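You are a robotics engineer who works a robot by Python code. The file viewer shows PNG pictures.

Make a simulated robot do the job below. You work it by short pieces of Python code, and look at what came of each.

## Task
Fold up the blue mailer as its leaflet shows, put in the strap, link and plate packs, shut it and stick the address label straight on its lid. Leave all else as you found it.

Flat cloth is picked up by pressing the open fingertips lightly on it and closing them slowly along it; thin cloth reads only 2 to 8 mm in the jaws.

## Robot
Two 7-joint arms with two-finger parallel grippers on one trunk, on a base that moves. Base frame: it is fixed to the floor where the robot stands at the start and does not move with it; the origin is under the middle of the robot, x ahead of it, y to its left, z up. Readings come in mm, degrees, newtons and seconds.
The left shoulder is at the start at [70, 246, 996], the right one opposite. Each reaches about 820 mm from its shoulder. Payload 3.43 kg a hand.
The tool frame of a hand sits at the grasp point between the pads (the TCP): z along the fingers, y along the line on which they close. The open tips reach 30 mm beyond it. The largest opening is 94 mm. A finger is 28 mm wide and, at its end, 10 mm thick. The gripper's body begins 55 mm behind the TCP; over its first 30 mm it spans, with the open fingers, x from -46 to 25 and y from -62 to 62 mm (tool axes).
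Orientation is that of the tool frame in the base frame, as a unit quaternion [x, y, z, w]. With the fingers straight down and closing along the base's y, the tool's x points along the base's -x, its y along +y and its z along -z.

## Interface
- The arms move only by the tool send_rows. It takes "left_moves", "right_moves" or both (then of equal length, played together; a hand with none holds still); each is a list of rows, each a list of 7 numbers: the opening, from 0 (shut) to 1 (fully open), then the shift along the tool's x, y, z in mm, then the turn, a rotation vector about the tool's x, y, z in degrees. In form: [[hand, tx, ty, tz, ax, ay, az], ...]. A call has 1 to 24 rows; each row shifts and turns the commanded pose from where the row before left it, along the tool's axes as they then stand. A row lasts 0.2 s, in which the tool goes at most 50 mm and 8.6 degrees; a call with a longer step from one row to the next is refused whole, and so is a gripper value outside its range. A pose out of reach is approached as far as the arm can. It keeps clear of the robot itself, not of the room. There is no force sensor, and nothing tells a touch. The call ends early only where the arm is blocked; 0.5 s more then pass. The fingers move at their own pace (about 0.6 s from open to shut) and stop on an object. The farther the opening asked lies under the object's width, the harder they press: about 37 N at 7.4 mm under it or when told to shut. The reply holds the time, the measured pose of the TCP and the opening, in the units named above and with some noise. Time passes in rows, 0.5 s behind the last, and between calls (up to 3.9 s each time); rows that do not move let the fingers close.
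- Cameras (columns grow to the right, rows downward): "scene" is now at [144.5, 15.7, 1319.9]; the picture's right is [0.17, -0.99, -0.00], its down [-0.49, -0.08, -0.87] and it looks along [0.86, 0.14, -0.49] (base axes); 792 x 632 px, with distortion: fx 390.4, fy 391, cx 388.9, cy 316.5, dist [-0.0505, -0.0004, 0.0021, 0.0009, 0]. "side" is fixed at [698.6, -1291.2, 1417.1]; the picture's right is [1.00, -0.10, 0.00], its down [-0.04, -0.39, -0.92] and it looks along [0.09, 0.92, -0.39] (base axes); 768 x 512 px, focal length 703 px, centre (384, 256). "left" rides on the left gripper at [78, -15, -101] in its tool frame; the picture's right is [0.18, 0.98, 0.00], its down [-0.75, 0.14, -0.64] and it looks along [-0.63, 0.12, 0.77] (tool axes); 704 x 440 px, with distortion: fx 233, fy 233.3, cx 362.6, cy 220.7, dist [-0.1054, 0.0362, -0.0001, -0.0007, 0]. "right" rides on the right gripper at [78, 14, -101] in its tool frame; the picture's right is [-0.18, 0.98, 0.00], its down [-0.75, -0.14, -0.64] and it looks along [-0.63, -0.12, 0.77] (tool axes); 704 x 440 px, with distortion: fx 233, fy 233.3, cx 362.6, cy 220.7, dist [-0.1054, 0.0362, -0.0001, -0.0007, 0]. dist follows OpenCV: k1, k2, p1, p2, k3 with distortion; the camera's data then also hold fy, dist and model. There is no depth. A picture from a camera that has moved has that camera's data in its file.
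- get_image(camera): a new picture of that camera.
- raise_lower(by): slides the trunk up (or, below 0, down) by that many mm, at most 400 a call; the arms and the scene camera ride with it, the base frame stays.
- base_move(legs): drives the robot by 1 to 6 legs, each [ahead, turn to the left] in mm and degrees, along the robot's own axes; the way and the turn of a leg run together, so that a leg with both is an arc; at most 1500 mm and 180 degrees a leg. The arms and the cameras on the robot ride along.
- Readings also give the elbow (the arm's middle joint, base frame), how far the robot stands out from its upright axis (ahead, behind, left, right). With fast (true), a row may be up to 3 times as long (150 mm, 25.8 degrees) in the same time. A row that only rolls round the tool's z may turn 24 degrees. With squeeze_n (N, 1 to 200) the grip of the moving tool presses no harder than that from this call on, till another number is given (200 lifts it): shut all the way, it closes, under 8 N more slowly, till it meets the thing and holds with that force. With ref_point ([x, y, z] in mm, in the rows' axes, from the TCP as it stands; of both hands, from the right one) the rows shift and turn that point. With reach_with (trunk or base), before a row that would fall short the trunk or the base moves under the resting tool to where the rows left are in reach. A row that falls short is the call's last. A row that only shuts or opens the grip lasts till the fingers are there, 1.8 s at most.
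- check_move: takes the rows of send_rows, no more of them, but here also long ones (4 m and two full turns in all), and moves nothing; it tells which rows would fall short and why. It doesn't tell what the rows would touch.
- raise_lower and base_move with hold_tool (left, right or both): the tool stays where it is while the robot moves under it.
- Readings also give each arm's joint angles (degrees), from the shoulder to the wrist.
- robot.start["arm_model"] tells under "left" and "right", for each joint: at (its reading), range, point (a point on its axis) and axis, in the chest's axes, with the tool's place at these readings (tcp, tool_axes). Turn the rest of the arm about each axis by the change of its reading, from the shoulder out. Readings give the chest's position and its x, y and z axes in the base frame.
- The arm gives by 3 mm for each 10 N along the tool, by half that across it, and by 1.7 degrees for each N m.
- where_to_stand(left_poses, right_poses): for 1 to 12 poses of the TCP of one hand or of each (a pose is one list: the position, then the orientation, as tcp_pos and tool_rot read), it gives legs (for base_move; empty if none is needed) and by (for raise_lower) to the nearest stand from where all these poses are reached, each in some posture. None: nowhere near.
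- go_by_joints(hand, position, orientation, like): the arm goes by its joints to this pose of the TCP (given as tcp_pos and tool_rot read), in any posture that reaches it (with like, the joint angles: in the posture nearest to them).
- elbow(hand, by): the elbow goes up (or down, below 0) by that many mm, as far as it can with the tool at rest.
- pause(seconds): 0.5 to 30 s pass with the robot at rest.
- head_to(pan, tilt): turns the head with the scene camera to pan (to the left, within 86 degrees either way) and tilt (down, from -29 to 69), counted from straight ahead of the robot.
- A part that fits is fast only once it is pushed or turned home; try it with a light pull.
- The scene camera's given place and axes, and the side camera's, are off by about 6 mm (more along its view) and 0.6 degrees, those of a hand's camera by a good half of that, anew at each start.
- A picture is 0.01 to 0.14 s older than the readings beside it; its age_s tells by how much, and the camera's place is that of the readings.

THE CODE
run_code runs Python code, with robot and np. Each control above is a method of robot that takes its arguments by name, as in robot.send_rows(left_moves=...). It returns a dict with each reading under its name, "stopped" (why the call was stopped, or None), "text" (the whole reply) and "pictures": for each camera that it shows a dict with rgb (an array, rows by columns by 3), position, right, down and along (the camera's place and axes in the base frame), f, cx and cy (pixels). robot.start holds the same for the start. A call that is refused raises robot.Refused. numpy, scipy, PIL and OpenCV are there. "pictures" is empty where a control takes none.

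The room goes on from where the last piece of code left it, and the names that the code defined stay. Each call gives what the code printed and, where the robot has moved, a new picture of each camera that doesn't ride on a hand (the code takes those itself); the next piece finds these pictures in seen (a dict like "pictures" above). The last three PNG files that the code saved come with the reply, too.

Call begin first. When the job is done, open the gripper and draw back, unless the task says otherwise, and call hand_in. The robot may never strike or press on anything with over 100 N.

Request:
begin()

```text
The code runs in /workdir/runs/start0.
clock: 0.0
left_tcp_pos: [549.5, 230.9, 1083.4]
left_tool_rot: [0.0, 1.0, 0.0, 0.0]
left_grip_width: 94.0
left_joint angles: [155.6, 2.2, 5.8, 66.6, 30.5, -108.6, 39.3]
left_elbow: [217.0, 254.8, 1248.3]
right_tcp_pos: [378.3, -192.1, 1092.0]
right_tool_rot: [-0.001, 1.0, 0.0, 0.0]
right_grip_width: 94.0
right_joint angles: [158.8, 45.8, 59.1, 106.3, 93.9, 125.9, -172.2]
right_elbow: [163.0, -437.5, 1196.5]
trunk travel left (down, up): [-576.0, 264.0]
robot x, y, heading: [-1.8, -3.8, -0.2]
stands out: [610.0, 272.0, 309.0, 514.0]
chest position: [0.5, -1.5, 996.2]
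chest axes: [[1.0, 0.0, -0.0001], [0.0, 1.0, 0.0], [0.0001, 0.0, 1.0]]
head pan, tilt: [9.5, 29.6]
at 0 s; pictures: scene, side
```

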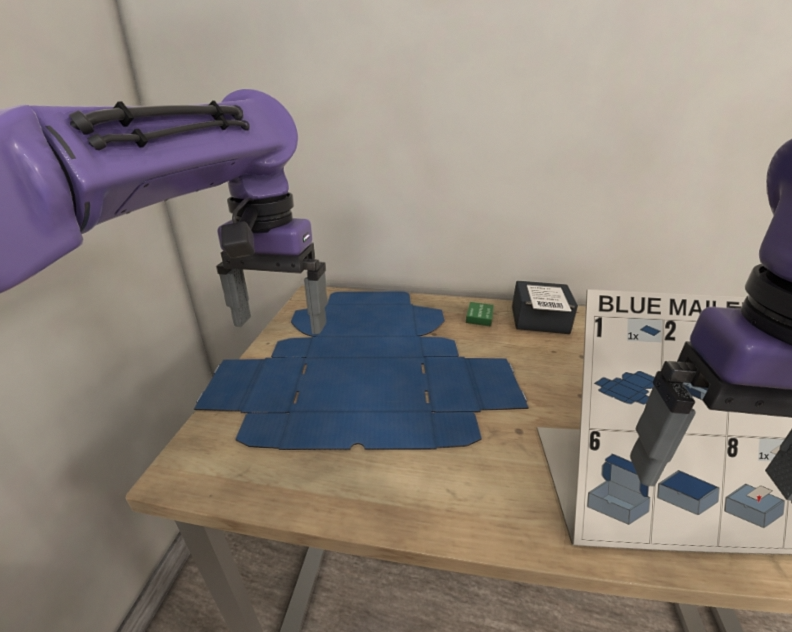

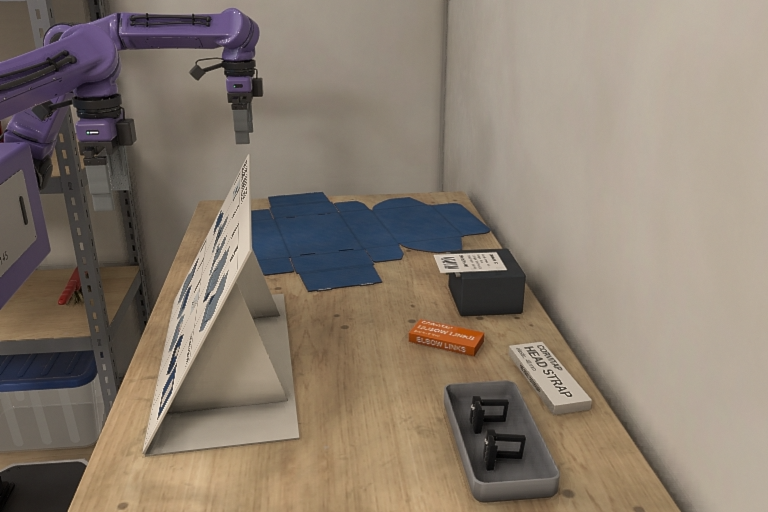

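```python
import json, os
print(robot.start.keys())
print(robot.start['text'])
print(robot.start['arm_model'])
for k,v in robot.start['pictures'].items():
    print(k,{a:b for a,b in v.items() if a!='rgb'})
print(os.getcwd(), os.listdir('.'))
```

```text
dict_keys(['stopped', 'text', 'clock', 'left_tcp_pos', 'left_tool_rot', 'left_grip_width', 'left_joint angles', 'left_elbow', 'right_tcp_pos', 'right_tool_rot', 'right_grip_width', 'right_joint angles', 'right_elbow', 'trunk travel left (down, up)', 'robot x, y, heading', 'stands out', 'chest position', 'chest axes', 'head pan, tilt', 'pictures', 'arm_model'])
clock: 0.0
left_tcp_pos: [549.5, 230.9, 1083.4]
left_tool_rot: [0.0, 1.0, 0.0, 0.0]
left_grip_width: 94.0
left_joint angles: [155.6, 2.2, 5.8, 66.6, 30.5, -108.6, 39.3]
left_elbow: [217.0, 254.8, 1248.3]
right_tcp_pos: [378.3, -192.1, 1092.0]
right_tool_rot: [-0.001, 1.0, 0.0, 0.0]
right_grip_width: 94.0
right_joint angles: [158.8, 45.8, 59.1, 106.3, 93.9, 125.9, -172.2]
right_elbow: [163.0, -437.5, 1196.5]
trunk travel left (down, up): [-576.0, 264.0]
robot x, y, heading: [-1.8, -3.8, -0.2]
stands out: [610.0, 272.0, 309.0, 514.0]
chest position: [0.5, -1.5, 996.2]
chest axes: [[1.0, 0.0, -0.0001], [0.0, 1.0, 0.0], [0.0001, 0.0, 1.0]]
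head pan, tilt: [9.5, 29.6]
{'left': {'at': [155.65, 2.2, 5.77, 66.55, 30.47, -108.6, 39.25], 'range': [[-66.0, 170.0], [-23.0, 147.0], [-147.0, 147.0], [2.0, 144.0], [-164.0, 164.0], [-164.0, 164.0], [-172.0, 172.0]], 'point': [[69.9, 177.1, 0.1], [69.9, 246.3, 0.1], [105.7, 249.7, 79.1], [216.1, 254.5, 251.6], [323.3, 248.5, 280.0], [550.0, 231.0, 277.6], [550.0, 231.0, 222.6]], 'axis': [[0.0, -1.0, 0.0], [-0.9111, 0.0, 0.4122], [-0.4119, -0.0384, -0.9104], [0.0759, 0.9942, -0.0763], [-0.997, 0.0769, 0.0108], [-0.548, -0.6705, 0.5001], [-0.0002, 0.0001, 1.0]], 'slides': [False, False, False, False, False, False, False], 'tcp': [550.1, 230.9, 87.6], 'tool_axes': [[-1.0, 0.0, -0.0002], [0.0, 1.0, -0.0001], [0.0002, -0.0001, -1.0]]}, 'right': {'at': [158.84, 45.8, 59.13, 106.35, 93.88, 125.94, -172.2], 'range': [[-66.0, 170.0], [-23.0, 147.0], [-147.0, 147.0], [2.0, 144.0], [-164.0, 164.0], [-164.0, 164.0], [-172.0, 172.0]], 'point': [[69.9, -177.0, 0.1], [69.9, -246.2, 0.1], [91.7, -308.5, 56.6], [163.5, -436.0, 199.9], [240.9, -368.4, 242.0], [377.6, -191.9, 285.2], [377.7, -191.9, 230.2]], 'axis': [[0.0, -1.0, 0.0], [0.9326, 0.0, -0.3608], [0.2515, -0.7168, 0.6503], [-0.6678, 0.3577, 0.6527], [0.6014, 0.776, 0.19], [-0.1172, 0.8579, -0.5003], [0.0004, -0.0002, -1.0]], 'slides': [False, False, False, False, False, False, False], 'tcp': [377.7, -191.9, 95.2], 'tool_axes': [[-1.0, 0.0001, -0.0004], [0.0001, 1.0, -0.0002], [0.0004, -0.0002, -1.0]]}}
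scene {'position': array([ 144.5,   15.7, 1319.9]), 'right': array([ 1.650e-01, -9.863e-01, -1.000e-04]), 'down': array([-0.487 , -0.0814, -0.8696]), 'along': array([ 0.8577,  0.1435, -0.4938]), 'f': 390.4, 'cx': 388.9, 'cy': 316.5, 'fy': 391.0, 'dist': array([-0.0505, -0.0004,  0.0021,  0.0009,  0.    ]), 'model': 'radial', 'age_s': 0.112}
right {'position': array([ 300.2, -176. , 1192.6]), 'right': array([0.1831, 0.9831, 0.0012]), 'down': array([ 0.7535, -0.1411,  0.6422]), 'along': array([ 0.6315, -0.1167, -0.7665]), 'f': 233.0, 'cx': 362.6, 'cy': 220.7, 'fy': 233.3, 'dist': array([-1.054e-01,  3.620e-02, -1.000e-04, -7.000e-04,  0.000e+00]), 'model': 'radial', 'age_s': 0.102}
left {'position': array([ 472.5,  217.1, 1184.7]), 'right': array([-1.834e-01,  9.830e-01, -1.000e-04]), 'down': array([0.7543, 0.1407, 0.6413]), 'along': array([ 0.6305,  0.1175, -0.7673]), 'f': 233.0, 'cx': 362.6, 'cy': 220.7, 'fy': 233.3, 'dist': array([-1.054e-01,  3.620e-02, -1.000e-04, -7.000e-04,  0.000e+00]), 'model': 'radial', 'age_s': 0.11}
side {'position': array([  698.6, -1291.2,  1417.1]), 'right': array([ 0.9953, -0.0973,  0.    ]), 'down': array([-0.0379, -0.3874, -0.9211]), 'along': array([ 0.0897,  0.9167, -0.3893]), 'f': 703.4, 'cx': 384.0, 'cy': 256.0, 'age_s': 0.105}
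/workdir/runs/start0 ['now.json', '.link', '.new', '.mark', '.shown', 'printed.txt', 'pics']
at 0 s; pictures: none, as the robot has not moved
```

```python
import numpy as np, cv2
from PIL import Image
from scipy.spatial.transform import Rotation as Rot
np.set_printoptions(precision=1, suppress=True, linewidth=160)
S={'last':robot.start}
def save(p,name,scale=1,crop=None):
    im=p['rgb'] if isinstance(p,dict) else p
    if crop is not None:
        x0,y0,x1,y1=crop; im=im[y0:y1,x0:x1]
    im=np.ascontiguousarray(im)
    if scale!=1: im=cv2.resize(im,None,fx=scale,fy=scale,interpolation=cv2.INTER_CUBIC)
    Image.fromarray(im).save(name+'.png')
def img(c):
    r=robot.get_image(camera=c); S['last']=r
    return r['pictures'][c]
pl=img('left'); pr=img('right')
save(pl,'l',1.6); save(pr,'r',1.6)
print(S['last']['text'])
```

```text
taken
at 0 s; pictures: l.png, r.png
```

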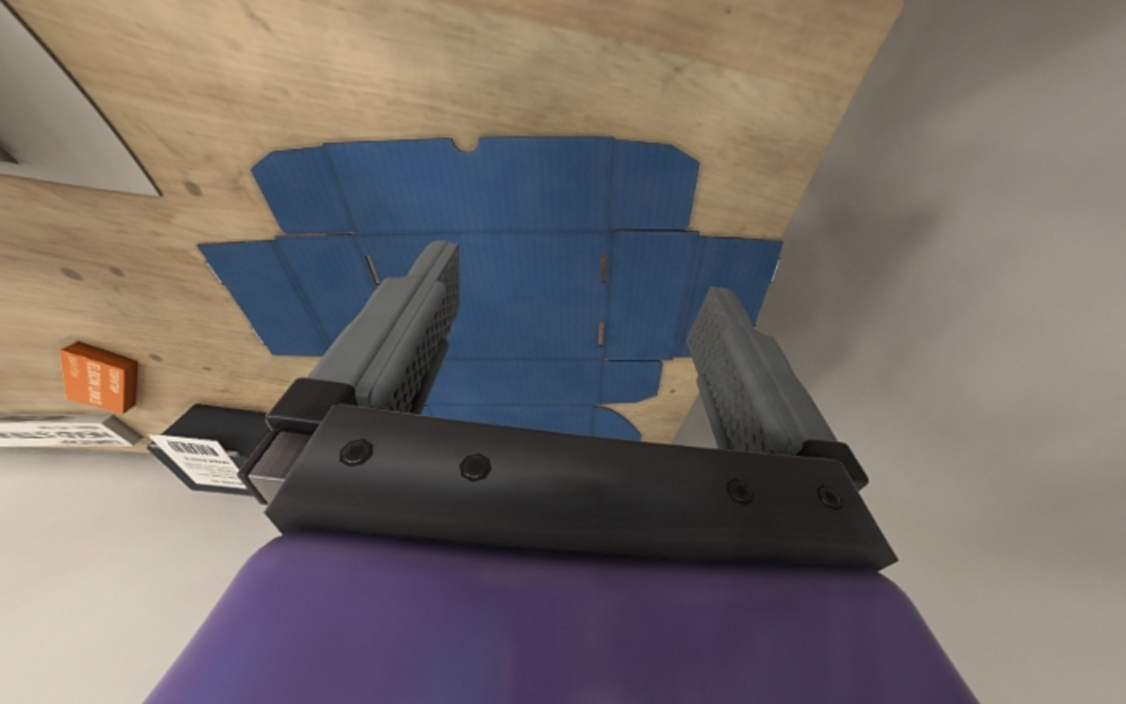

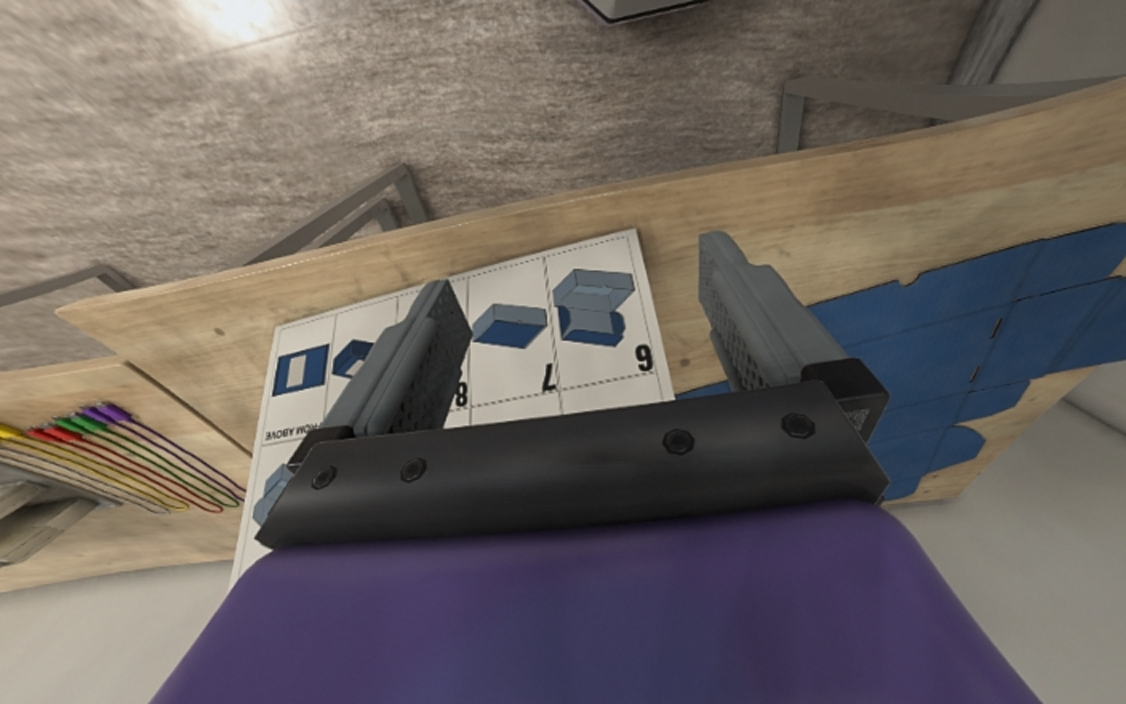

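```python
def upd(r):
    if 'left_tcp_pos' in r: S['st']=r
    return r
S['st']=robot.start
G={'left':1.0,'right':1.0}
def pose(h):
    r=S['st']; return np.array(r[h+'_tcp_pos'],float), Rot.from_quat(r[h+'_tool_rot']).as_matrix()
def width(h): return S['st'][h+'_grip_width']
RD=np.array([[-1.,0,0],[0,1,0],[0,0,-1]])
def Rz(a): return Rot.from_euler('z',a,degrees=True).as_matrix()
def Ry(a): return Rot.from_euler('y',a,degrees=True).as_matrix()
def Rx(a): return Rot.from_euler('x',a,degrees=True).as_matrix()
def interp(p0,R0,p1,R1,step=30,astep=7,n=None):
    rv=Rot.from_matrix(R0.T@R1).as_rotvec()
    if n is None: n=max(1,int(np.ceil(max(np.linalg.norm(p1-p0)/step,np.degrees(np.linalg.norm(rv))/astep))))
    return [(p0+(p1-p0)*(i+1)/n, R0@Rot.from_rotvec(rv*(i+1)/n).as_matrix()) for i in range(n)]
def torows(p,R,poses,g):
    rows=[]
    for i,(q,Q) in enumerate(poses):
        gi=g[i] if isinstance(g,(list,np.ndarray)) else g
        t=R.T@(q-p); a=np.degrees(Rot.from_matrix(R.T@Q).as_rotvec())
        rows.append([float(gi)]+[float(x) for x in t]+[float(x) for x in a]); p,R=q,Q
    return rows
def show(h=None):
    r=S['st']
    for k in ([h] if h else ['left','right']):
        p,R=pose(k)
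        print(k,p,'z',np.round(R[:,2],2).tolist(),'y',np.round(R[:,1],2).tolist(),'w',r[k+'_grip_width'],'J',np.round(r[k+'_joint angles']).astype(int).tolist(),'elb',r[k+'_elbow'])
    print('t',r['clock'],'chest',r['chest position'],'base',r['robot x, y, heading'])
def sendposes(h,poses,g=None,**kw):
    if g is None: g=G[h]
    p,R=pose(h)
    rows=torows(p,R,poses,g)
    for i in range(0,len(rows),24):
        r=upd(robot.send_rows(**{h+'_moves':rows[i:i+24]},**kw))
        if r['stopped']:
            print('STOPPED',r['stopped']); G[h]=rows[i][0]; return False
    G[h]=rows[-1][0]
    return True
def goto(h,p1=None,R1=None,g=None,step=30,astep=7,**kw):
    p,R=pose(h)
    p1=p if p1 is None else np.array(p1,float); R1=R if R1 is None else R1
    ok=sendposes(h,interp(p,R,p1,R1,step,astep),g,**kw)
    q,Q=pose(h)
    e=np.degrees(np.linalg.norm(Rot.from_matrix(Q.T@R1).as_rotvec()))
    if np.linalg.norm(q-p1)>2.5 or e>1.5: print('  err',h,q-p1,round(e,1))
    return ok
def check(h,p1,R1):
    p,R=pose(h)
    r=robot.check_move(**{h+'_moves':torows(p,R,[(np.array(p1,float),R1)],G[h])})
    return r['text']
print(check('right',[300,-330,1250],RD))
print(check('right',[250,-450,1100],RD))
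```

```text
right hand would fall short: row 1 (row 1: joint 7 at its end (1 is at the shoulder); short by 219.0 mm and 1.0 degrees; the last pose is in reach with the trunk moved by 100.0 mm; with reach_with the robot looks for a place from which the rows are in reach)
right hand would fall short: row 1 (row 1: joint 7 at its end (1 is at the shoulder); short by 282.0 mm and 0.0 degrees; the last pose is in reach with the trunk moved by 100.0 mm; with reach_with the robot looks for a place from which the rows are in reach)
at 0 s; pictures: scene, side
```

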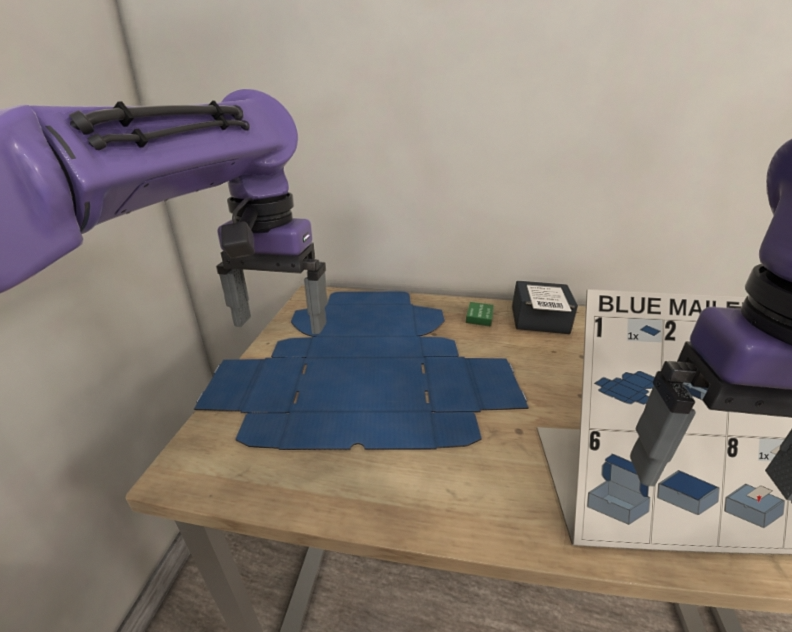

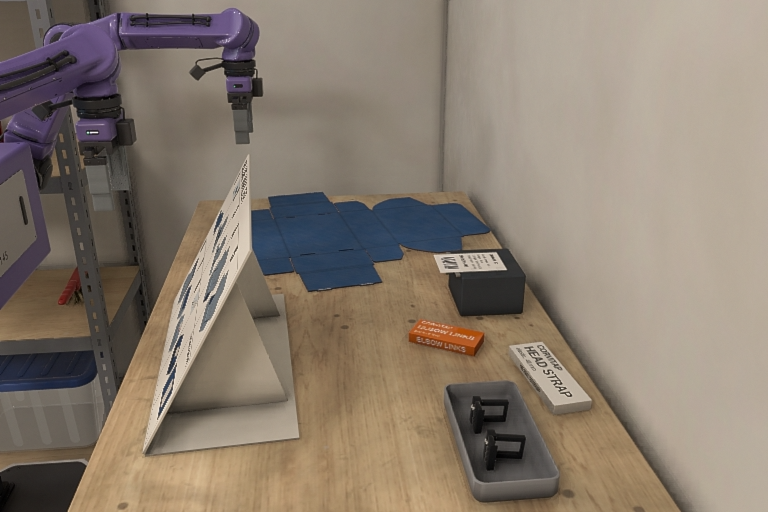

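```python
from scipy.optimize import least_squares
AM=robot.start['arm_model']
def fk(h,q,full=False):
    m=AM[h]; R=np.eye(3); t=np.zeros(3); pts=[]; axs=[]
    for i in range(7):
        a=np.array(m['axis'][i]); a=a/np.linalg.norm(a); p=np.array(m['point'][i])
        pts.append(R@p+t); axs.append(R@a)
        th=np.radians(q[i]-m['at'][i])
        K=np.array([[0,-a[2],a[1]],[a[2],0,-a[0]],[-a[1],a[0],0]])
        Ri=np.eye(3)+np.sin(th)*K+(1-np.cos(th))*K@K
        t=R@(p-Ri@p)+t; R=R@Ri
    P=R@np.array(m['tcp'])+t; Q=R@np.array(m['tool_axes']).T
    return (P,Q,np.array(pts),np.array(axs)) if full else (P,Q)
def chest():
    r=S['st']; return np.array(r['chest position'],float), np.array(r['chest axes'],float).T
def ik(h,p,R,q0,ch=None,marg=3,iters=60,wq=0.0):
    c,C=chest() if ch is None else ch
    pc=C.T@(np.array(p,float)-c); Rc=C.T@R
    rg=np.array(AM[h]['range']); lo=rg[:,0]+marg; hi=rg[:,1]-marg
    q=np.clip(np.array(q0,float),lo,hi)
    for it in range(iters):
        P,Q,pts,axs=fk(h,q,True)
        e=np.r_[pc-P,200*Rot.from_matrix(Rc@Q.T).as_rotvec()]
        if np.linalg.norm(e)<0.2: break
        J=np.vstack([np.cross(axs,P-pts).T,200*axs.T])
        act=np.ones(7,bool)
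        for _ in range(3):
            Ja=J*act
            dq=np.degrees(Ja.T@np.linalg.solve(Ja@Ja.T+np.eye(6)*100,e))
            bad=((q<=lo+1e-6)&(dq<0))|((q>=hi-1e-6)&(dq>0))
            if not bad.any(): break
            act&=~bad
        m=np.abs(dq).max()
        if m>20: dq*=20/m
        q=np.clip(q+dq,lo,hi)
    P,Q,pts,axs=fk(h,q,True)
    e=np.r_[pc-P,200*Rot.from_matrix(Rc@Q.T).as_rotvec()]
    return q,np.linalg.norm(e),(C@pts.T).T+c
def iks(h,p,R,n=30,ch=None,seed=0):
    rs=np.random.RandomState(seed); rg=np.array(AM[h]['range']); out=[]
    for i in range(n):
        q,e,pts=ik(h,p,R,rg[:,0]+(rg[:,1]-rg[:,0])*rs.uniform(.1,.9,7),ch)
        if e<1:
            mg=np.minimum(q-rg[:,0],rg[:,1]-q).min()
            out.append((mg,q,pts[3]))
    out.sort(key=lambda x:-x[0]); return out
for o in iks('right',[250,-450,1100],RD)[:12]: print(round(o[0]),o[1],o[2])
print()
for o in iks('right',[300,-450,950],RD)[:12]: print(round(o[0]),o[1],o[2])
r=upd(robot.head_to(pan=-30,tilt=35))
```

```text
18 [  83.   110.3  122.5  126.1  -17.7 -140.5   73.9] [  -4.2 -527.9 1021.5]
17 [  72.8  113.2  130.3  126.1  -20.5 -133.2   67.2] [ -12.7 -522.8 1042.2]
5 [ 109.2  107.   101.   126.1   -6.6 -159.2   91.7] [  15.2 -533.2  983.1]
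4 [ 109.9  106.9  100.4  126.1   -6.  -159.8   92.3] [  15.8 -533.2  982.3]
4 [  52.4  123.5  143.1  126.1  -24.  -115.1   51.1] [ -30.  -498.9 1103.6]
3 [165.6 -19.7 -54.  126.1  47.  -75.2 -44. ] [ 157.  -172.6 1263.8]
3 [166.9 -18.8 -52.9 126.1  45.2 -74.5 -42.9] [ 151.5 -177.  1266.7]
3 [ 111.2  106.8   99.3  126.1   -5.2 -160.9   93.4] [  16.6 -533.3  980.6]
3 [111.2 106.9  99.3 126.1  31.9 161.  130.5] [  16.5 -533.3  980.6]
3 [167.  -18.7 -52.9 126.1  45.2 -74.4 -42.8] [ 151.2 -177.2 1266.9]
3 [ 50.6 125.  144.  126.1  81.8 113.  155.1] [ -31.5 -494.9 1111.3]
3 [165.1 -20.  -54.3 126.1  47.7 -75.4 -44.4] [ 159.  -171.4 1262.8]
at 1 s; pictures: scene, side
```

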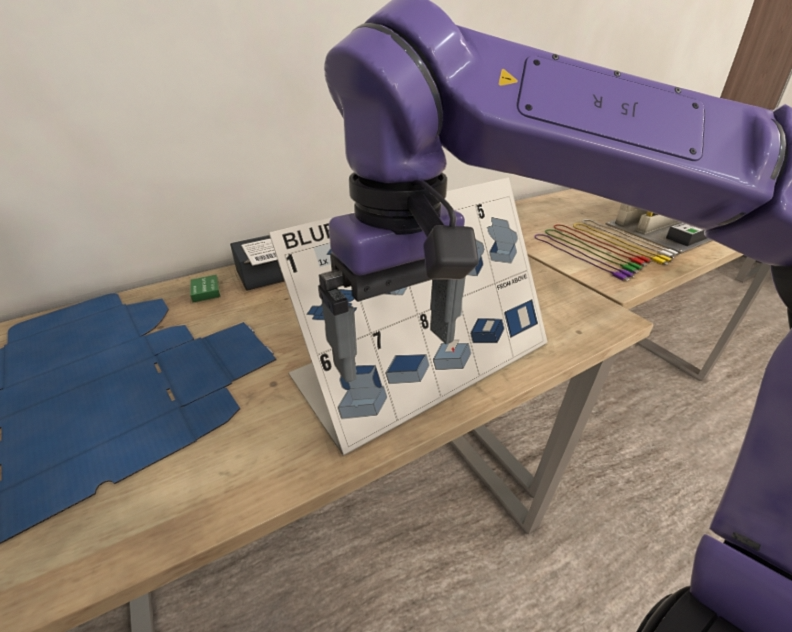

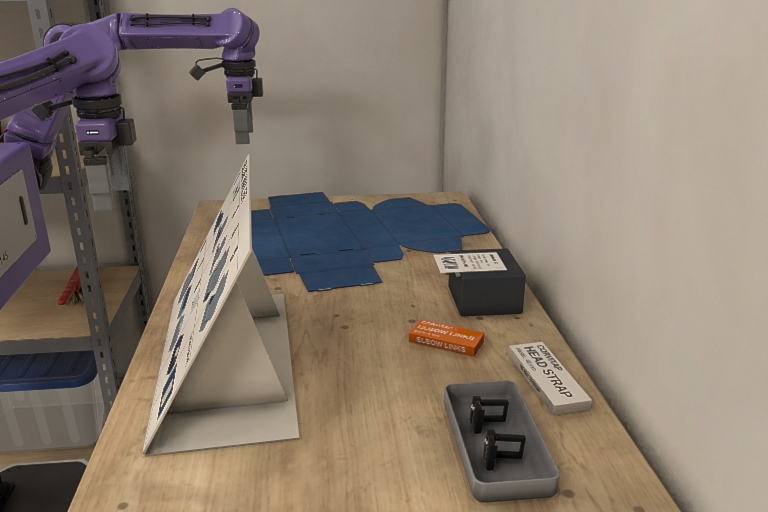

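```python
for o in iks('right',[250,-600,1100],RD)[:8]: print(round(o[0]),o[1],o[2])
print('--')
for o in iks('right',[150,-650,1000],RD)[:8]: print(round(o[0]),o[1],o[2])
print('--')
for o in iks('right',[550,-231,1083],RD)[:8]: print(round(o[0]),o[1],o[2])
```

```text
18 [ 151.9   -1.6  -86.8   87.5   64.9 -112.5  -48.4] [ 208.4 -269.2 1251.6]
3 [166.7   1.  -72.7  87.6 158.8 106.   73.6] [ 145.1 -281.4 1275.6]
3 [ 167.     1.1  -72.5   87.5   45.6 -105.9  -39.1] [ 144.  -281.9 1275.8]
3 [ 167.     1.1  -72.5   87.5   45.6 -105.9  -39.1] [ 144.  -281.9 1275.8]
3 [ 167.     1.1  -72.5   87.5   45.6 -105.9  -39.1] [ 144.  -281.9 1275.8]
--
19 [151.    9.2 -93.8  98.5  57.5 -91.3 -75. ] [ 204.8 -323.2 1243.2]
19 [151.    9.2 -93.8  98.5  57.5 -91.3 -75. ] [ 204.8 -323.2 1243.2]
14 [  77.9  132.8  124.4   98.5  -15.1 -150.2   32.9] [-101.  -476.8 1050.1]
12 [158.5   9.  -89.5  98.5  48.  -87.6 -70.5] [ 173.7 -322.2 1258. ]
10 [  80.   131.9  124.1   98.5  -13.3 -153.9   36.4] [ -99.1 -479.7 1043.1]
7 [  63.1  140.4  124.9   98.5  -20.6 -128.7   13.3] [-106.9 -451.2 1105.5]
6 [ 81.9 131.1 123.8  98.5  31.8 157.7  83. ] [ -97.2 -482.3 1036.9]
6 [  82.2  131.   123.8   98.5  -10.8 -158.3   40.6] [ -96.9 -482.6 1036. ]
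--
28 [ 132.1   32.4   69.1   66.9   -8.1 -135.8   83.4] [ 270.  -379.4 1162.3]
28 [ 142.    27.3   50.3   66.8   -2.3 -124.1   70.4] [ 250.1 -360.3 1195.7]
19 [ 151.4   16.5   27.6   66.8   10.9 -113.3   54.5] [ 228.3 -316.9 1230.8]
18 [ 151.8   15.7   26.3   66.8   11.9 -112.9   53.6] [ 227.3 -313.7 1232.4]
18 [ 151.9   15.7   26.1   66.9   12.  -112.8   53.4] [ 227.  -313.5 1232.7]
18 [ 152.4   14.6   24.3   66.8   13.4 -112.2   52.2] [ 225.7 -308.8 1234.7]
14 [ 155.4   -9.1   -9.7   66.9   47.4 -109.3   30. ] [ 216.3 -207.  1244.8]
14 [126.5  33.7  78.9  66.9  58.2 143.1 158.3] [ 280.3 -384.3 1144.6]
at 1 s; pictures: none, as the robot has not moved
```

```python
r=upd(robot.raise_lower(by=180)); show()
sol=iks('right',[250,-560,1150],RD)
for o in sol[:8]: print(round(o[0]),o[1],o[2])
sol=iks('right',[400,-500,1200],RD)
for o in sol[:8]: print(round(o[0]),o[1],o[2])
```

```text
left [ 550.3  230.9 1263.6] z [0.0, 0.0, -1.0] y [0.0, 1.0, 0.0] w 94.0 J [156, 2, 6, 66, 30, -109, 40] elb [217.4, 253.5, 1428.4]
right [ 378.4 -192.4 1270.6] z [0.0, 0.0, -1.0] y [-0.0, 1.0, 0.0] w 94.0 J [159, 46, 59, 106, 94, 126, -172] elb [164.0, -436.0, 1374.3]
t 4.4 chest [-0.3, 0.1, 1173.8] base [-1.8, -3.8, -0.2]
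18 [  67.8  126.6  129.3  112.4  -21.8 -130.8   40.4] [ -66.  -492.2 1249.6]
16 [151.9  -7.3 -76.6 112.3  55.  -83.7 -61.9] [ 212.4 -238.2 1427.4]
15 [  58.1  131.9  132.5  112.4  -23.  -120.2   31. ] [ -70.2 -476.1 1284.6]
13 [  85.3  119.8  121.   112.4  -14.5 -150.5   58.3] [ -50.5 -510.  1199.2]
11 [ 51.5 136.2 133.8 112.4  83.2 113.  130.3] [ -69.7 -461.9 1310.8]
8 [162.2  -4.2 -69.7 112.3  42.  -78.6 -54.6] [ 168.  -252.9 1447.7]
5 [ 100.5   -3.2 -111.8  112.4 -159.1  134.7   16. ] [ 353.3 -257.2 1238. ]
5 [  91.7  118.1  117.3  112.4   -9.1 -159.2   66.6] [ -43.7 -514.  1184.2]
8 [ 142.8  -14.8  -68.8   94.2   71.8 -102.7  -35. ] [ 251.8 -199.  1395.9]
6 [164.4  -0.4 -44.5  94.2  37.9 -89.6 -19.9] [ 167.6 -264.8 1447.3]
5 [ -10.6   99.3 -141.2   94.2   -7.7 -159.2   81.1] [ 104.4 -528.8 1233.6]
4 [ -11.3   99.1 -140.4   94.2   31.9  159.8  120.9] [ 104.8 -528.9 1232.8]
4 [ -11.4   99.1 -140.3   94.2   31.9  159.8  120.8] [ 104.8 -529.  1232.7]
3 [ 166.9   81.1   41.7   94.2   -6.6 -160.9   82.7] [ 105.7 -529.1 1231.3]
3 [ 166.9   81.1   41.7   94.2   -6.6 -160.9   82.7] [ 105.7 -529.1 1231.3]
3 [ 166.9   81.1   41.7   94.2   -6.6 -160.9   82.7] [ 105.7 -529.1 1231.3]
at 4 s; pictures: scene, side
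```

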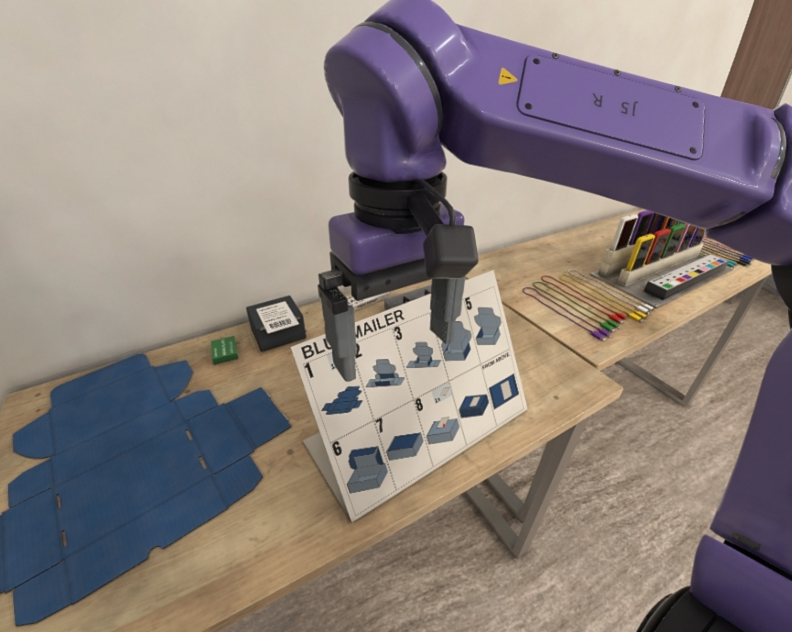

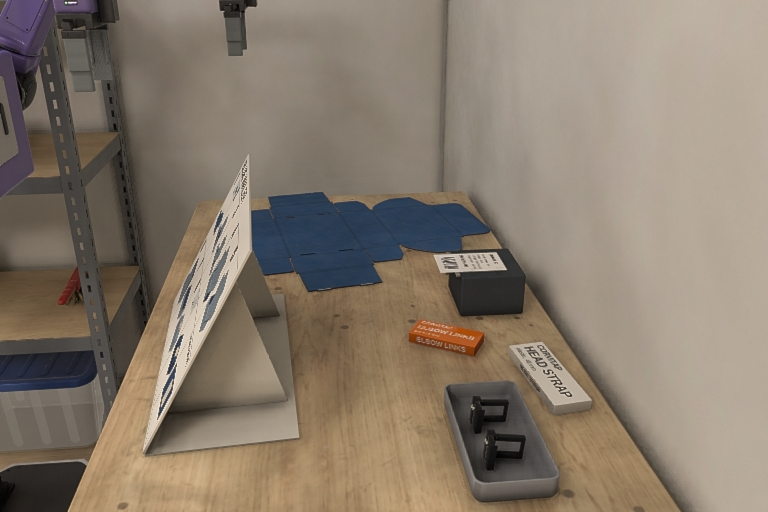

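```python
def Kmat(p): return np.array([[p['f'],0,p['cx']],[0,p.get('fy',p['f']),p['cy']],[0,0,1.]])
def dist(p): return np.array(p.get('dist',np.zeros(5)),float)
def camR(p):
    M=np.array([p['right'],p['down'],p['along']],float)
    U,_,V=np.linalg.svd(M); return U@V
def ray(p,uv):
    uv=np.array(uv,float).reshape(-1,1,2)
    n=cv2.undistortPointsIter(uv,Kmat(p),dist(p),None,None,(cv2.TERM_CRITERIA_COUNT|cv2.TERM_CRITERIA_EPS,50,1e-9)).reshape(-1,2)
    d=np.c_[n,np.ones(len(n))]@camR(p); return d/np.linalg.norm(d,axis=1)[:,None]
def onz(p,uv,z):
    d=ray(p,uv); o=np.array(p['position'],float)
    r=o+d*((z-o[2])/d[:,2])[:,None]; return r[0] if len(r)==1 else r
def proj(p,X):
    X=np.array(X,float).reshape(-1,3); c=(X-np.array(p['position']))@camR(p).T
    uv,_=cv2.projectPoints(c.reshape(-1,1,3),np.zeros(3),np.zeros(3),Kmat(p),dist(p)); return uv.reshape(-1,2)
def tri(*obs):
    A=np.zeros((3,3)); b=np.zeros(3)
    for p,uv in obs:
        d=ray(p,uv)[0]; M=np.eye(3)-np.outer(d,d); A+=M; b+=M@np.array(p['position'])
    X=np.linalg.solve(A,b); return X,[round(float(np.linalg.norm(proj(p,X)[0]-uv)),1) for p,uv in obs]
s0=robot.start['pictures']['scene']; sd=robot.start['pictures']['side']; s1=seen['scene']
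print('leaflet bl',tri((s0,(575,544)),(s1,(353,521))))
print('leaflet tl',tri((s0,(587,290)),(s1,(291,346)),(sd,(248,155))))
print('leaflet br',tri((sd,(145,455)),(s1,(527,409))))
print('mailer rf',tri((s0,(528,408)),(s1,(291,425)),(sd,(309,291))))
print('mailer rb',tri((s0,(506,359)),(s1,(261,388)),(sd,(382,283))))
```

```text
leaflet bl (array([ 428.7, -153.3,  877.2]), [1.0, 0.6])
leaflet tl (array([ 587.4, -145. , 1122.2]), [1.7, 1.9, 1.6])
leaflet br (array([ 472.7, -574.7,  860.8]), [4.3, 2.4])
mailer rf (array([ 674.2, -133.3,  861.1]), [1.8, 1.0, 0.7])
mailer rb (array([ 810.1, -108.6,  860.5]), [1.2, 1.2, 0.2])
at 4 s; pictures: none, as the robot has not moved
```

```python
def quat(R): return Rot.from_matrix(R).as_quat().tolist()
Rl=Ry(-40)@RD; print(Rl)
sol=iks('right',[430,-300,1130],Rl)
for o in sol[:8]: print(round(o[0]),o[1],o[2])
sol=iks('right',[400,-330,1270],Rl)
for o in sol[:8]: print(round(o[0]),o[1],o[2])
```

```text
[[-0.8  0.   0.6]
 [ 0.   1.   0. ]
 [-0.6  0.  -0.8]]
16 [ -31.5   94.4  -99.4  127.9  -43.2 -118.6   82.6] [ 100.6 -532.6 1214.9]
10 [ 159.5   85.4   69.3  127.9  -43.4 -117.4   81.8] [  97.3 -532.5 1218. ]
4 [ 166.1   85.2   62.6  127.9  -43.5 -116.6   81.4] [  95.1 -532.4 1219.8]
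3 [  87.    82.8  144.   127.9  -41.6 -127.4   88.3] [ 124.3 -531.2 1195.1]
3 [  87.    82.8  144.   127.9  -41.6 -127.5   88.4] [ 124.4 -531.2 1195.1]
3 [ -63.    94.7  -67.2  127.9  -42.7 -121.9   84.8] [ 109.8 -532.4 1207.2]
3 [  87.    82.8  144.   127.9  -41.6 -127.4   88.3] [ 124.3 -531.2 1195.1]
3 [  87.    82.8  144.   127.9  -41.6 -127.4   88.4] [ 124.3 -531.2 1195.1]
at 4 s; pictures: none, as the robot has not moved
```

```python
for P,R_ in [([400,-300,1260],RD),([430,-300,1260],Ry(-20)@RD),([450,-300,1260],Rl),([350,-400,1250],Ry(-20)@RD)]:
    print(P)
    for o in iks('right',P,R_,n=40)[:5]: print(round(o[0]),o[1],o[2])
```

```text
[400, -300, 1260]
14 [ 146.6   62.2   70.   103.6    4.8 -150.1  105.7] [ 166.  -489.3 1301.5]
8 [ -28.2  118.8 -116.3  103.6   66.2  145.7  164. ] [ 158.3 -487.  1311. ]
7 [ -25.3  119.6 -119.9  103.6   69.1  143.2  165.1] [ 153.7 -485.3 1316.8]
5 [-42.  116.7 -99.7 103.6  51.  158.7 156.4] [ 177.9 -491.6 1286.7]
5 [160.   58.6  53.3 103.6  74.6 138.6 166.7] [ 144.6 -481.  1328.5]
[430, -300, 1260]
30 [ -36.1  111.5 -103.6  111.9  -26.2 -127.9   89.6] [ 153.7 -504.9 1277.2]
18 [ 151.7   67.5   67.5  111.9  -26.7 -123.7   86.1] [ 144.1 -503.1 1288.2]
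8 [ 103.    65.6  123.1  111.9  -15.4 -156.   114.1] [ 204.4 -499.6 1221.6]
6 [109.4  67.1 115.6 111.9  38.5 149.2 165.6] [ 194.9 -502.4 1231.6]
6 [ 101.4   65.2  124.9  111.9  -14.  -158.1  116.1] [ 206.9 -498.7 1219.1]
[450, -300, 1260]
21 [ -20.6  104.9 -119.5  123.2  -52.3 -103.    78.1] [ 118.3 -519.3 1261.8]
14 [ 156.2   75.5   64.   123.2  -52.3 -104.    78.7] [ 121.1 -519.8 1258.5]
8 [  -7.   107.8 -134.5  123.2   69.    97.3 -164.2] [ 103.5 -515.4 1279. ]
6 [ 158.2   75.3   61.9  123.2   63.   103.4 -166.3] [ 119.3 -519.5 1260.4]
5 [ 165.5   74.    53.9  123.2  -52.1 -100.7   76.9] [ 112.3 -517.9 1268.8]
[350, -400, 1250]
8 [ -55.9   89.4  -74.4  119.6   -7.9 -155.5   99.1] [  86.2 -535.9 1194.7]
8 [-48.   89.4 -82.2 119.6  38.8 155.7 145.8] [  86.5 -535.9 1194.4]
8 [-43.6  89.4 -86.6 119.6  38.6 155.9 145.6] [  86.7 -535.9 1194.2]
8 [-36.4  89.4 -93.7 119.6  38.5 156.1 145.5] [  87.  -535.9 1194. ]
8 [-37.3  89.4 -92.8 119.6  38.4 156.1 145.5] [  87.  -535.9 1194.1]
at 4 s; pictures: none, as the robot has not moved
```

```python
def gj(h,p,R,like=None):
    kw={} if like is None else {'like':[float(x) for x in like]}
    r=upd(robot.go_by_joints(hand=h,position=[float(x) for x in p],orientation=quat(R),**kw))
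    if r['stopped']: print('STOPPED',r['stopped'])
    return r
r=gj('right',[430,-300,1270],Ry(-20)@RD,[145,67,74,112,-26,-128,89]); show('right')
pr=img('right'); save(pr['rgb'][::-1,::-1],'r',1.6)
```

```text
right [ 429.6 -300.2 1271.1] z [0.34, 0.01, -0.94] y [-0.0, 1.0, 0.01] w 94.0 J [146, 68, 75, 110, -25, -128, 89] elb [152.5, -502.3, 1285.7]
t 10.1 chest [-0.5, 0.1, 1175.8] base [-1.8, -3.8, -0.2]
at 10 s; pictures: scene, side, r.png
```

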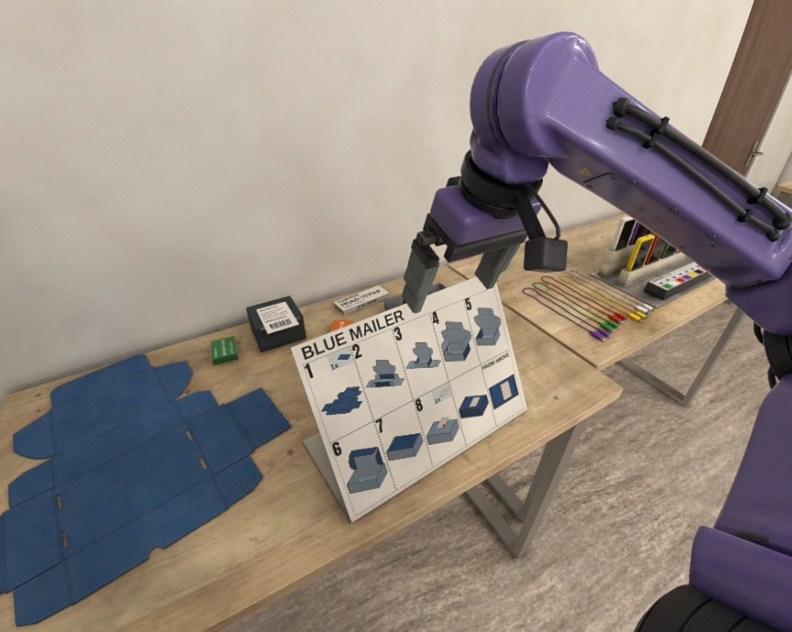

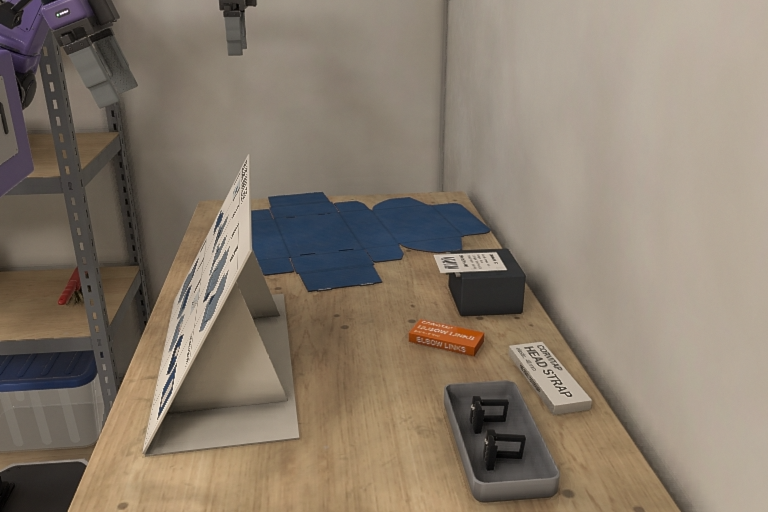

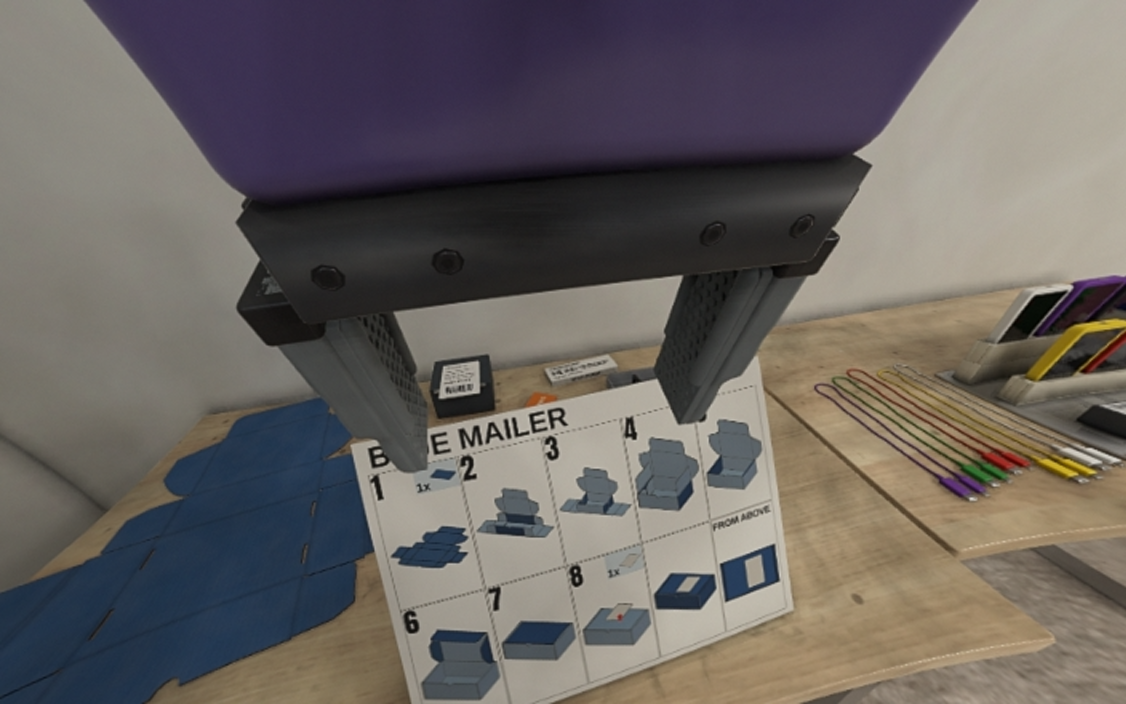

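```python
def rect(p,O,U,V,w,h,s=3):
    # plane picture: O + U*col/s + V*row/s
    c,r=np.meshgrid(np.arange(int(w*s))/s,np.arange(int(h*s))/s)
    X=np.array(O,float)+c.reshape(-1,1)*np.array(U)+r.reshape(-1,1)*np.array(V)
    C=(X-np.array(p['position']))@camR(p).T
    x=C[:,0]/C[:,2]; y=C[:,1]/C[:,2]; k=dist(p); r2=x*x+y*y
    f=1+k[0]*r2+k[1]*r2*r2
    xd=x*f+2*k[2]*x*y+k[3]*(r2+2*x*x); yd=y*f+k[2]*(r2+2*y*y)+2*k[3]*x*y
    u=xd*p['f']+p['cx']; v=yd*p.get('fy',p['f'])+p['cy']; bad=(C[:,2]<=0)|(r2>4.5); u[bad]=-9
    return cv2.remap(p['rgb'],u.reshape(c.shape).astype('f4'),v.reshape(c.shape).astype('f4'),cv2.INTER_CUBIC)
LO=np.array([587,-145,1122.]); LU=np.array([23,-422,0.]); LU/=np.linalg.norm(LU); LV=np.array([-140,-8,-260.]); LV/=np.linalg.norm(LV)
Rl=Ry(-30)@RD
LP=[]
for P in ([490,-260,1110],[495,-430,1110]):
    print(check('right',P,Rl))
    goto('right',P,Rl); pr=img('right'); LP.append(pr)
save(rect(LP[0],LO,LU,LV,300,300,3.5),'a'); save(rect(LP[1],LO+LU*150,LU,LV,300,300,3.5),'b')
show('right')
```

```text
every row is in reach
every row is in reach
  err right [2.1 1.7 0.5] 0.4
right [ 497.1 -428.3 1110.5] z [0.51, -0.0, -0.86] y [0.0, 1.0, -0.0] w 94.0 J [126, 91, 70, 114, -68, -93, 52] elb [97.3, -537.6, 1182.0]
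t 13.7 chest [-0.3, 0.3, 1177.4] base [-1.8, -3.8, -0.2]
at 14 s; pictures: scene, side, a.png, b.png
```

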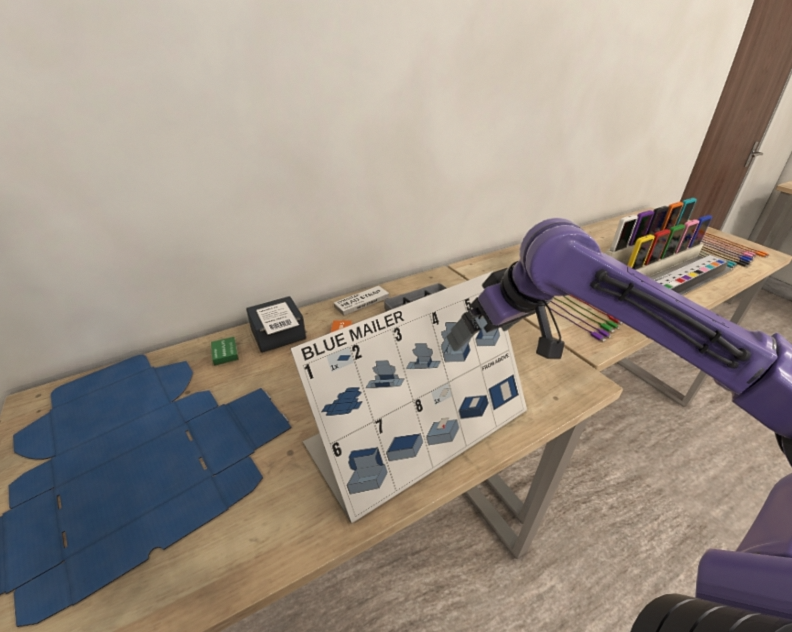

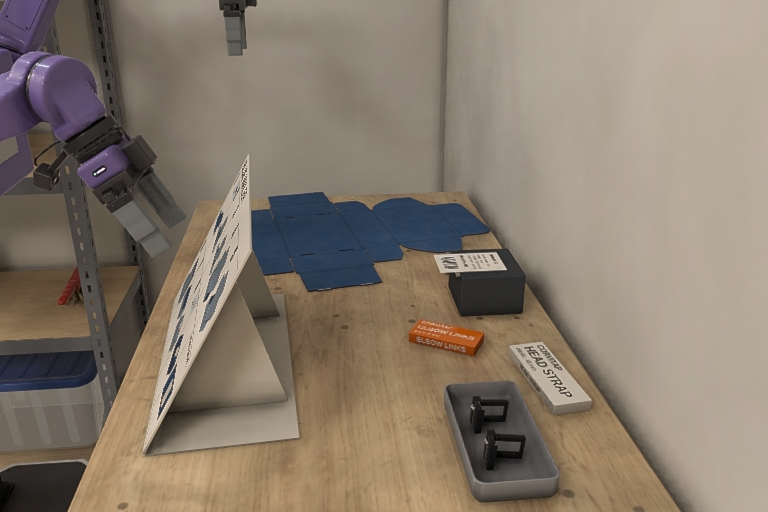

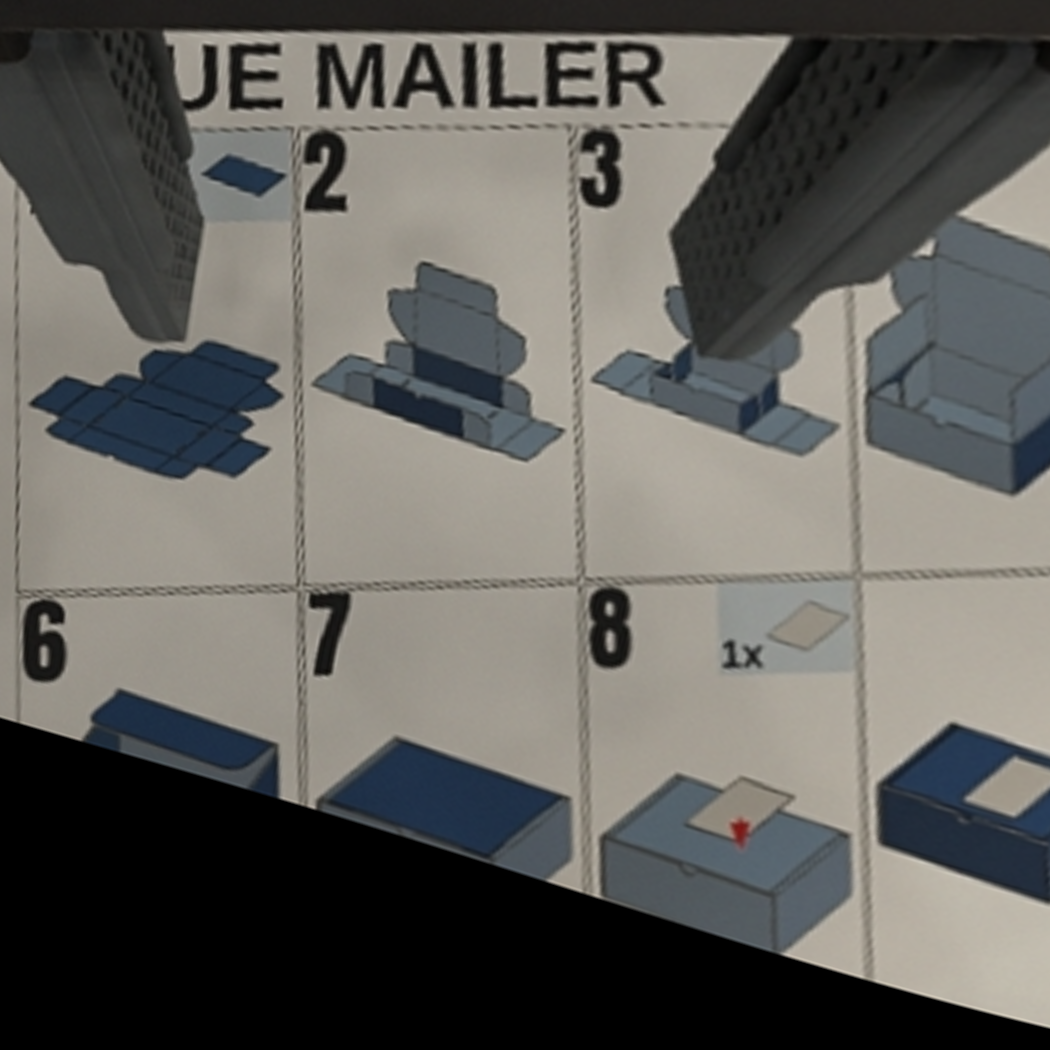

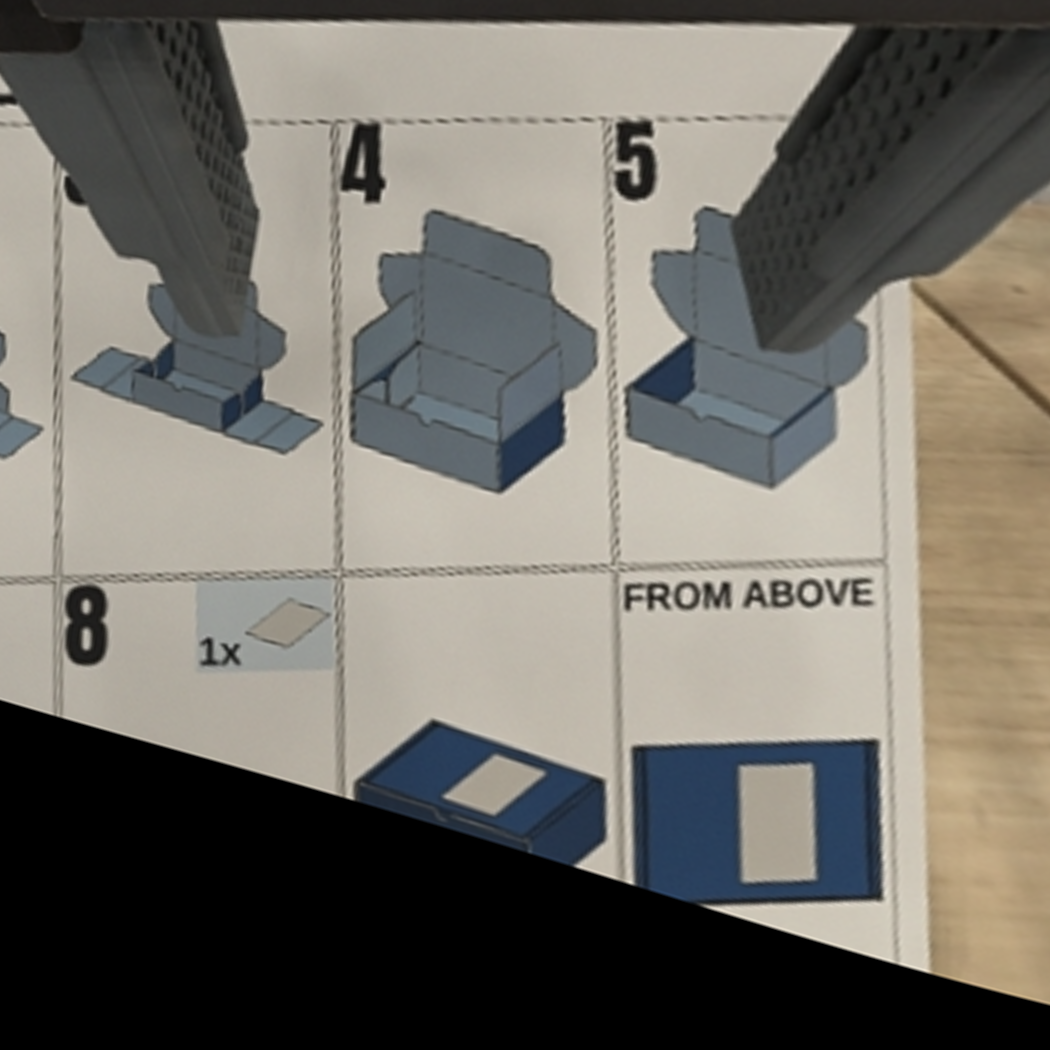

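```python
LP2=[]
for P in ([445,-480,1010],[440,-330,1010],[437,-220,1010]):
    t=check('right',P,Rl); print(t)
    if 'every' not in t: continue
    goto('right',P,Rl); pr=img('right'); LP2.append(pr)
save(rect(LP2[-1],LO+LV*150,LU,LV,200,150,5),'a'); save(rect(LP2[0],LO+LU*240+LV*150,LU,LV,200,150,5),'b'); save(rect(LP2[1],LO+LU*100+LV*150,LU,LV,200,150,5),'c')
show('right')
```

```text
every row is in reach
every row is in reach
  err right [ 3.  -0.7 -1.1] 0.4
every row is in reach
right [ 435.6 -220.9 1011.7] z [0.5, 0.01, -0.87] y [-0.0, 1.0, 0.01] w 94.0 J [119, 72, 62, 140, -89, -85, 97] elb [179.5, -509.3, 1214.2]
t 18.8 chest [-0.3, -1.8, 1172.4] base [-1.8, -3.8, -0.2]
at 19 s; pictures: scene, side, a.png, b.png, c.png
```

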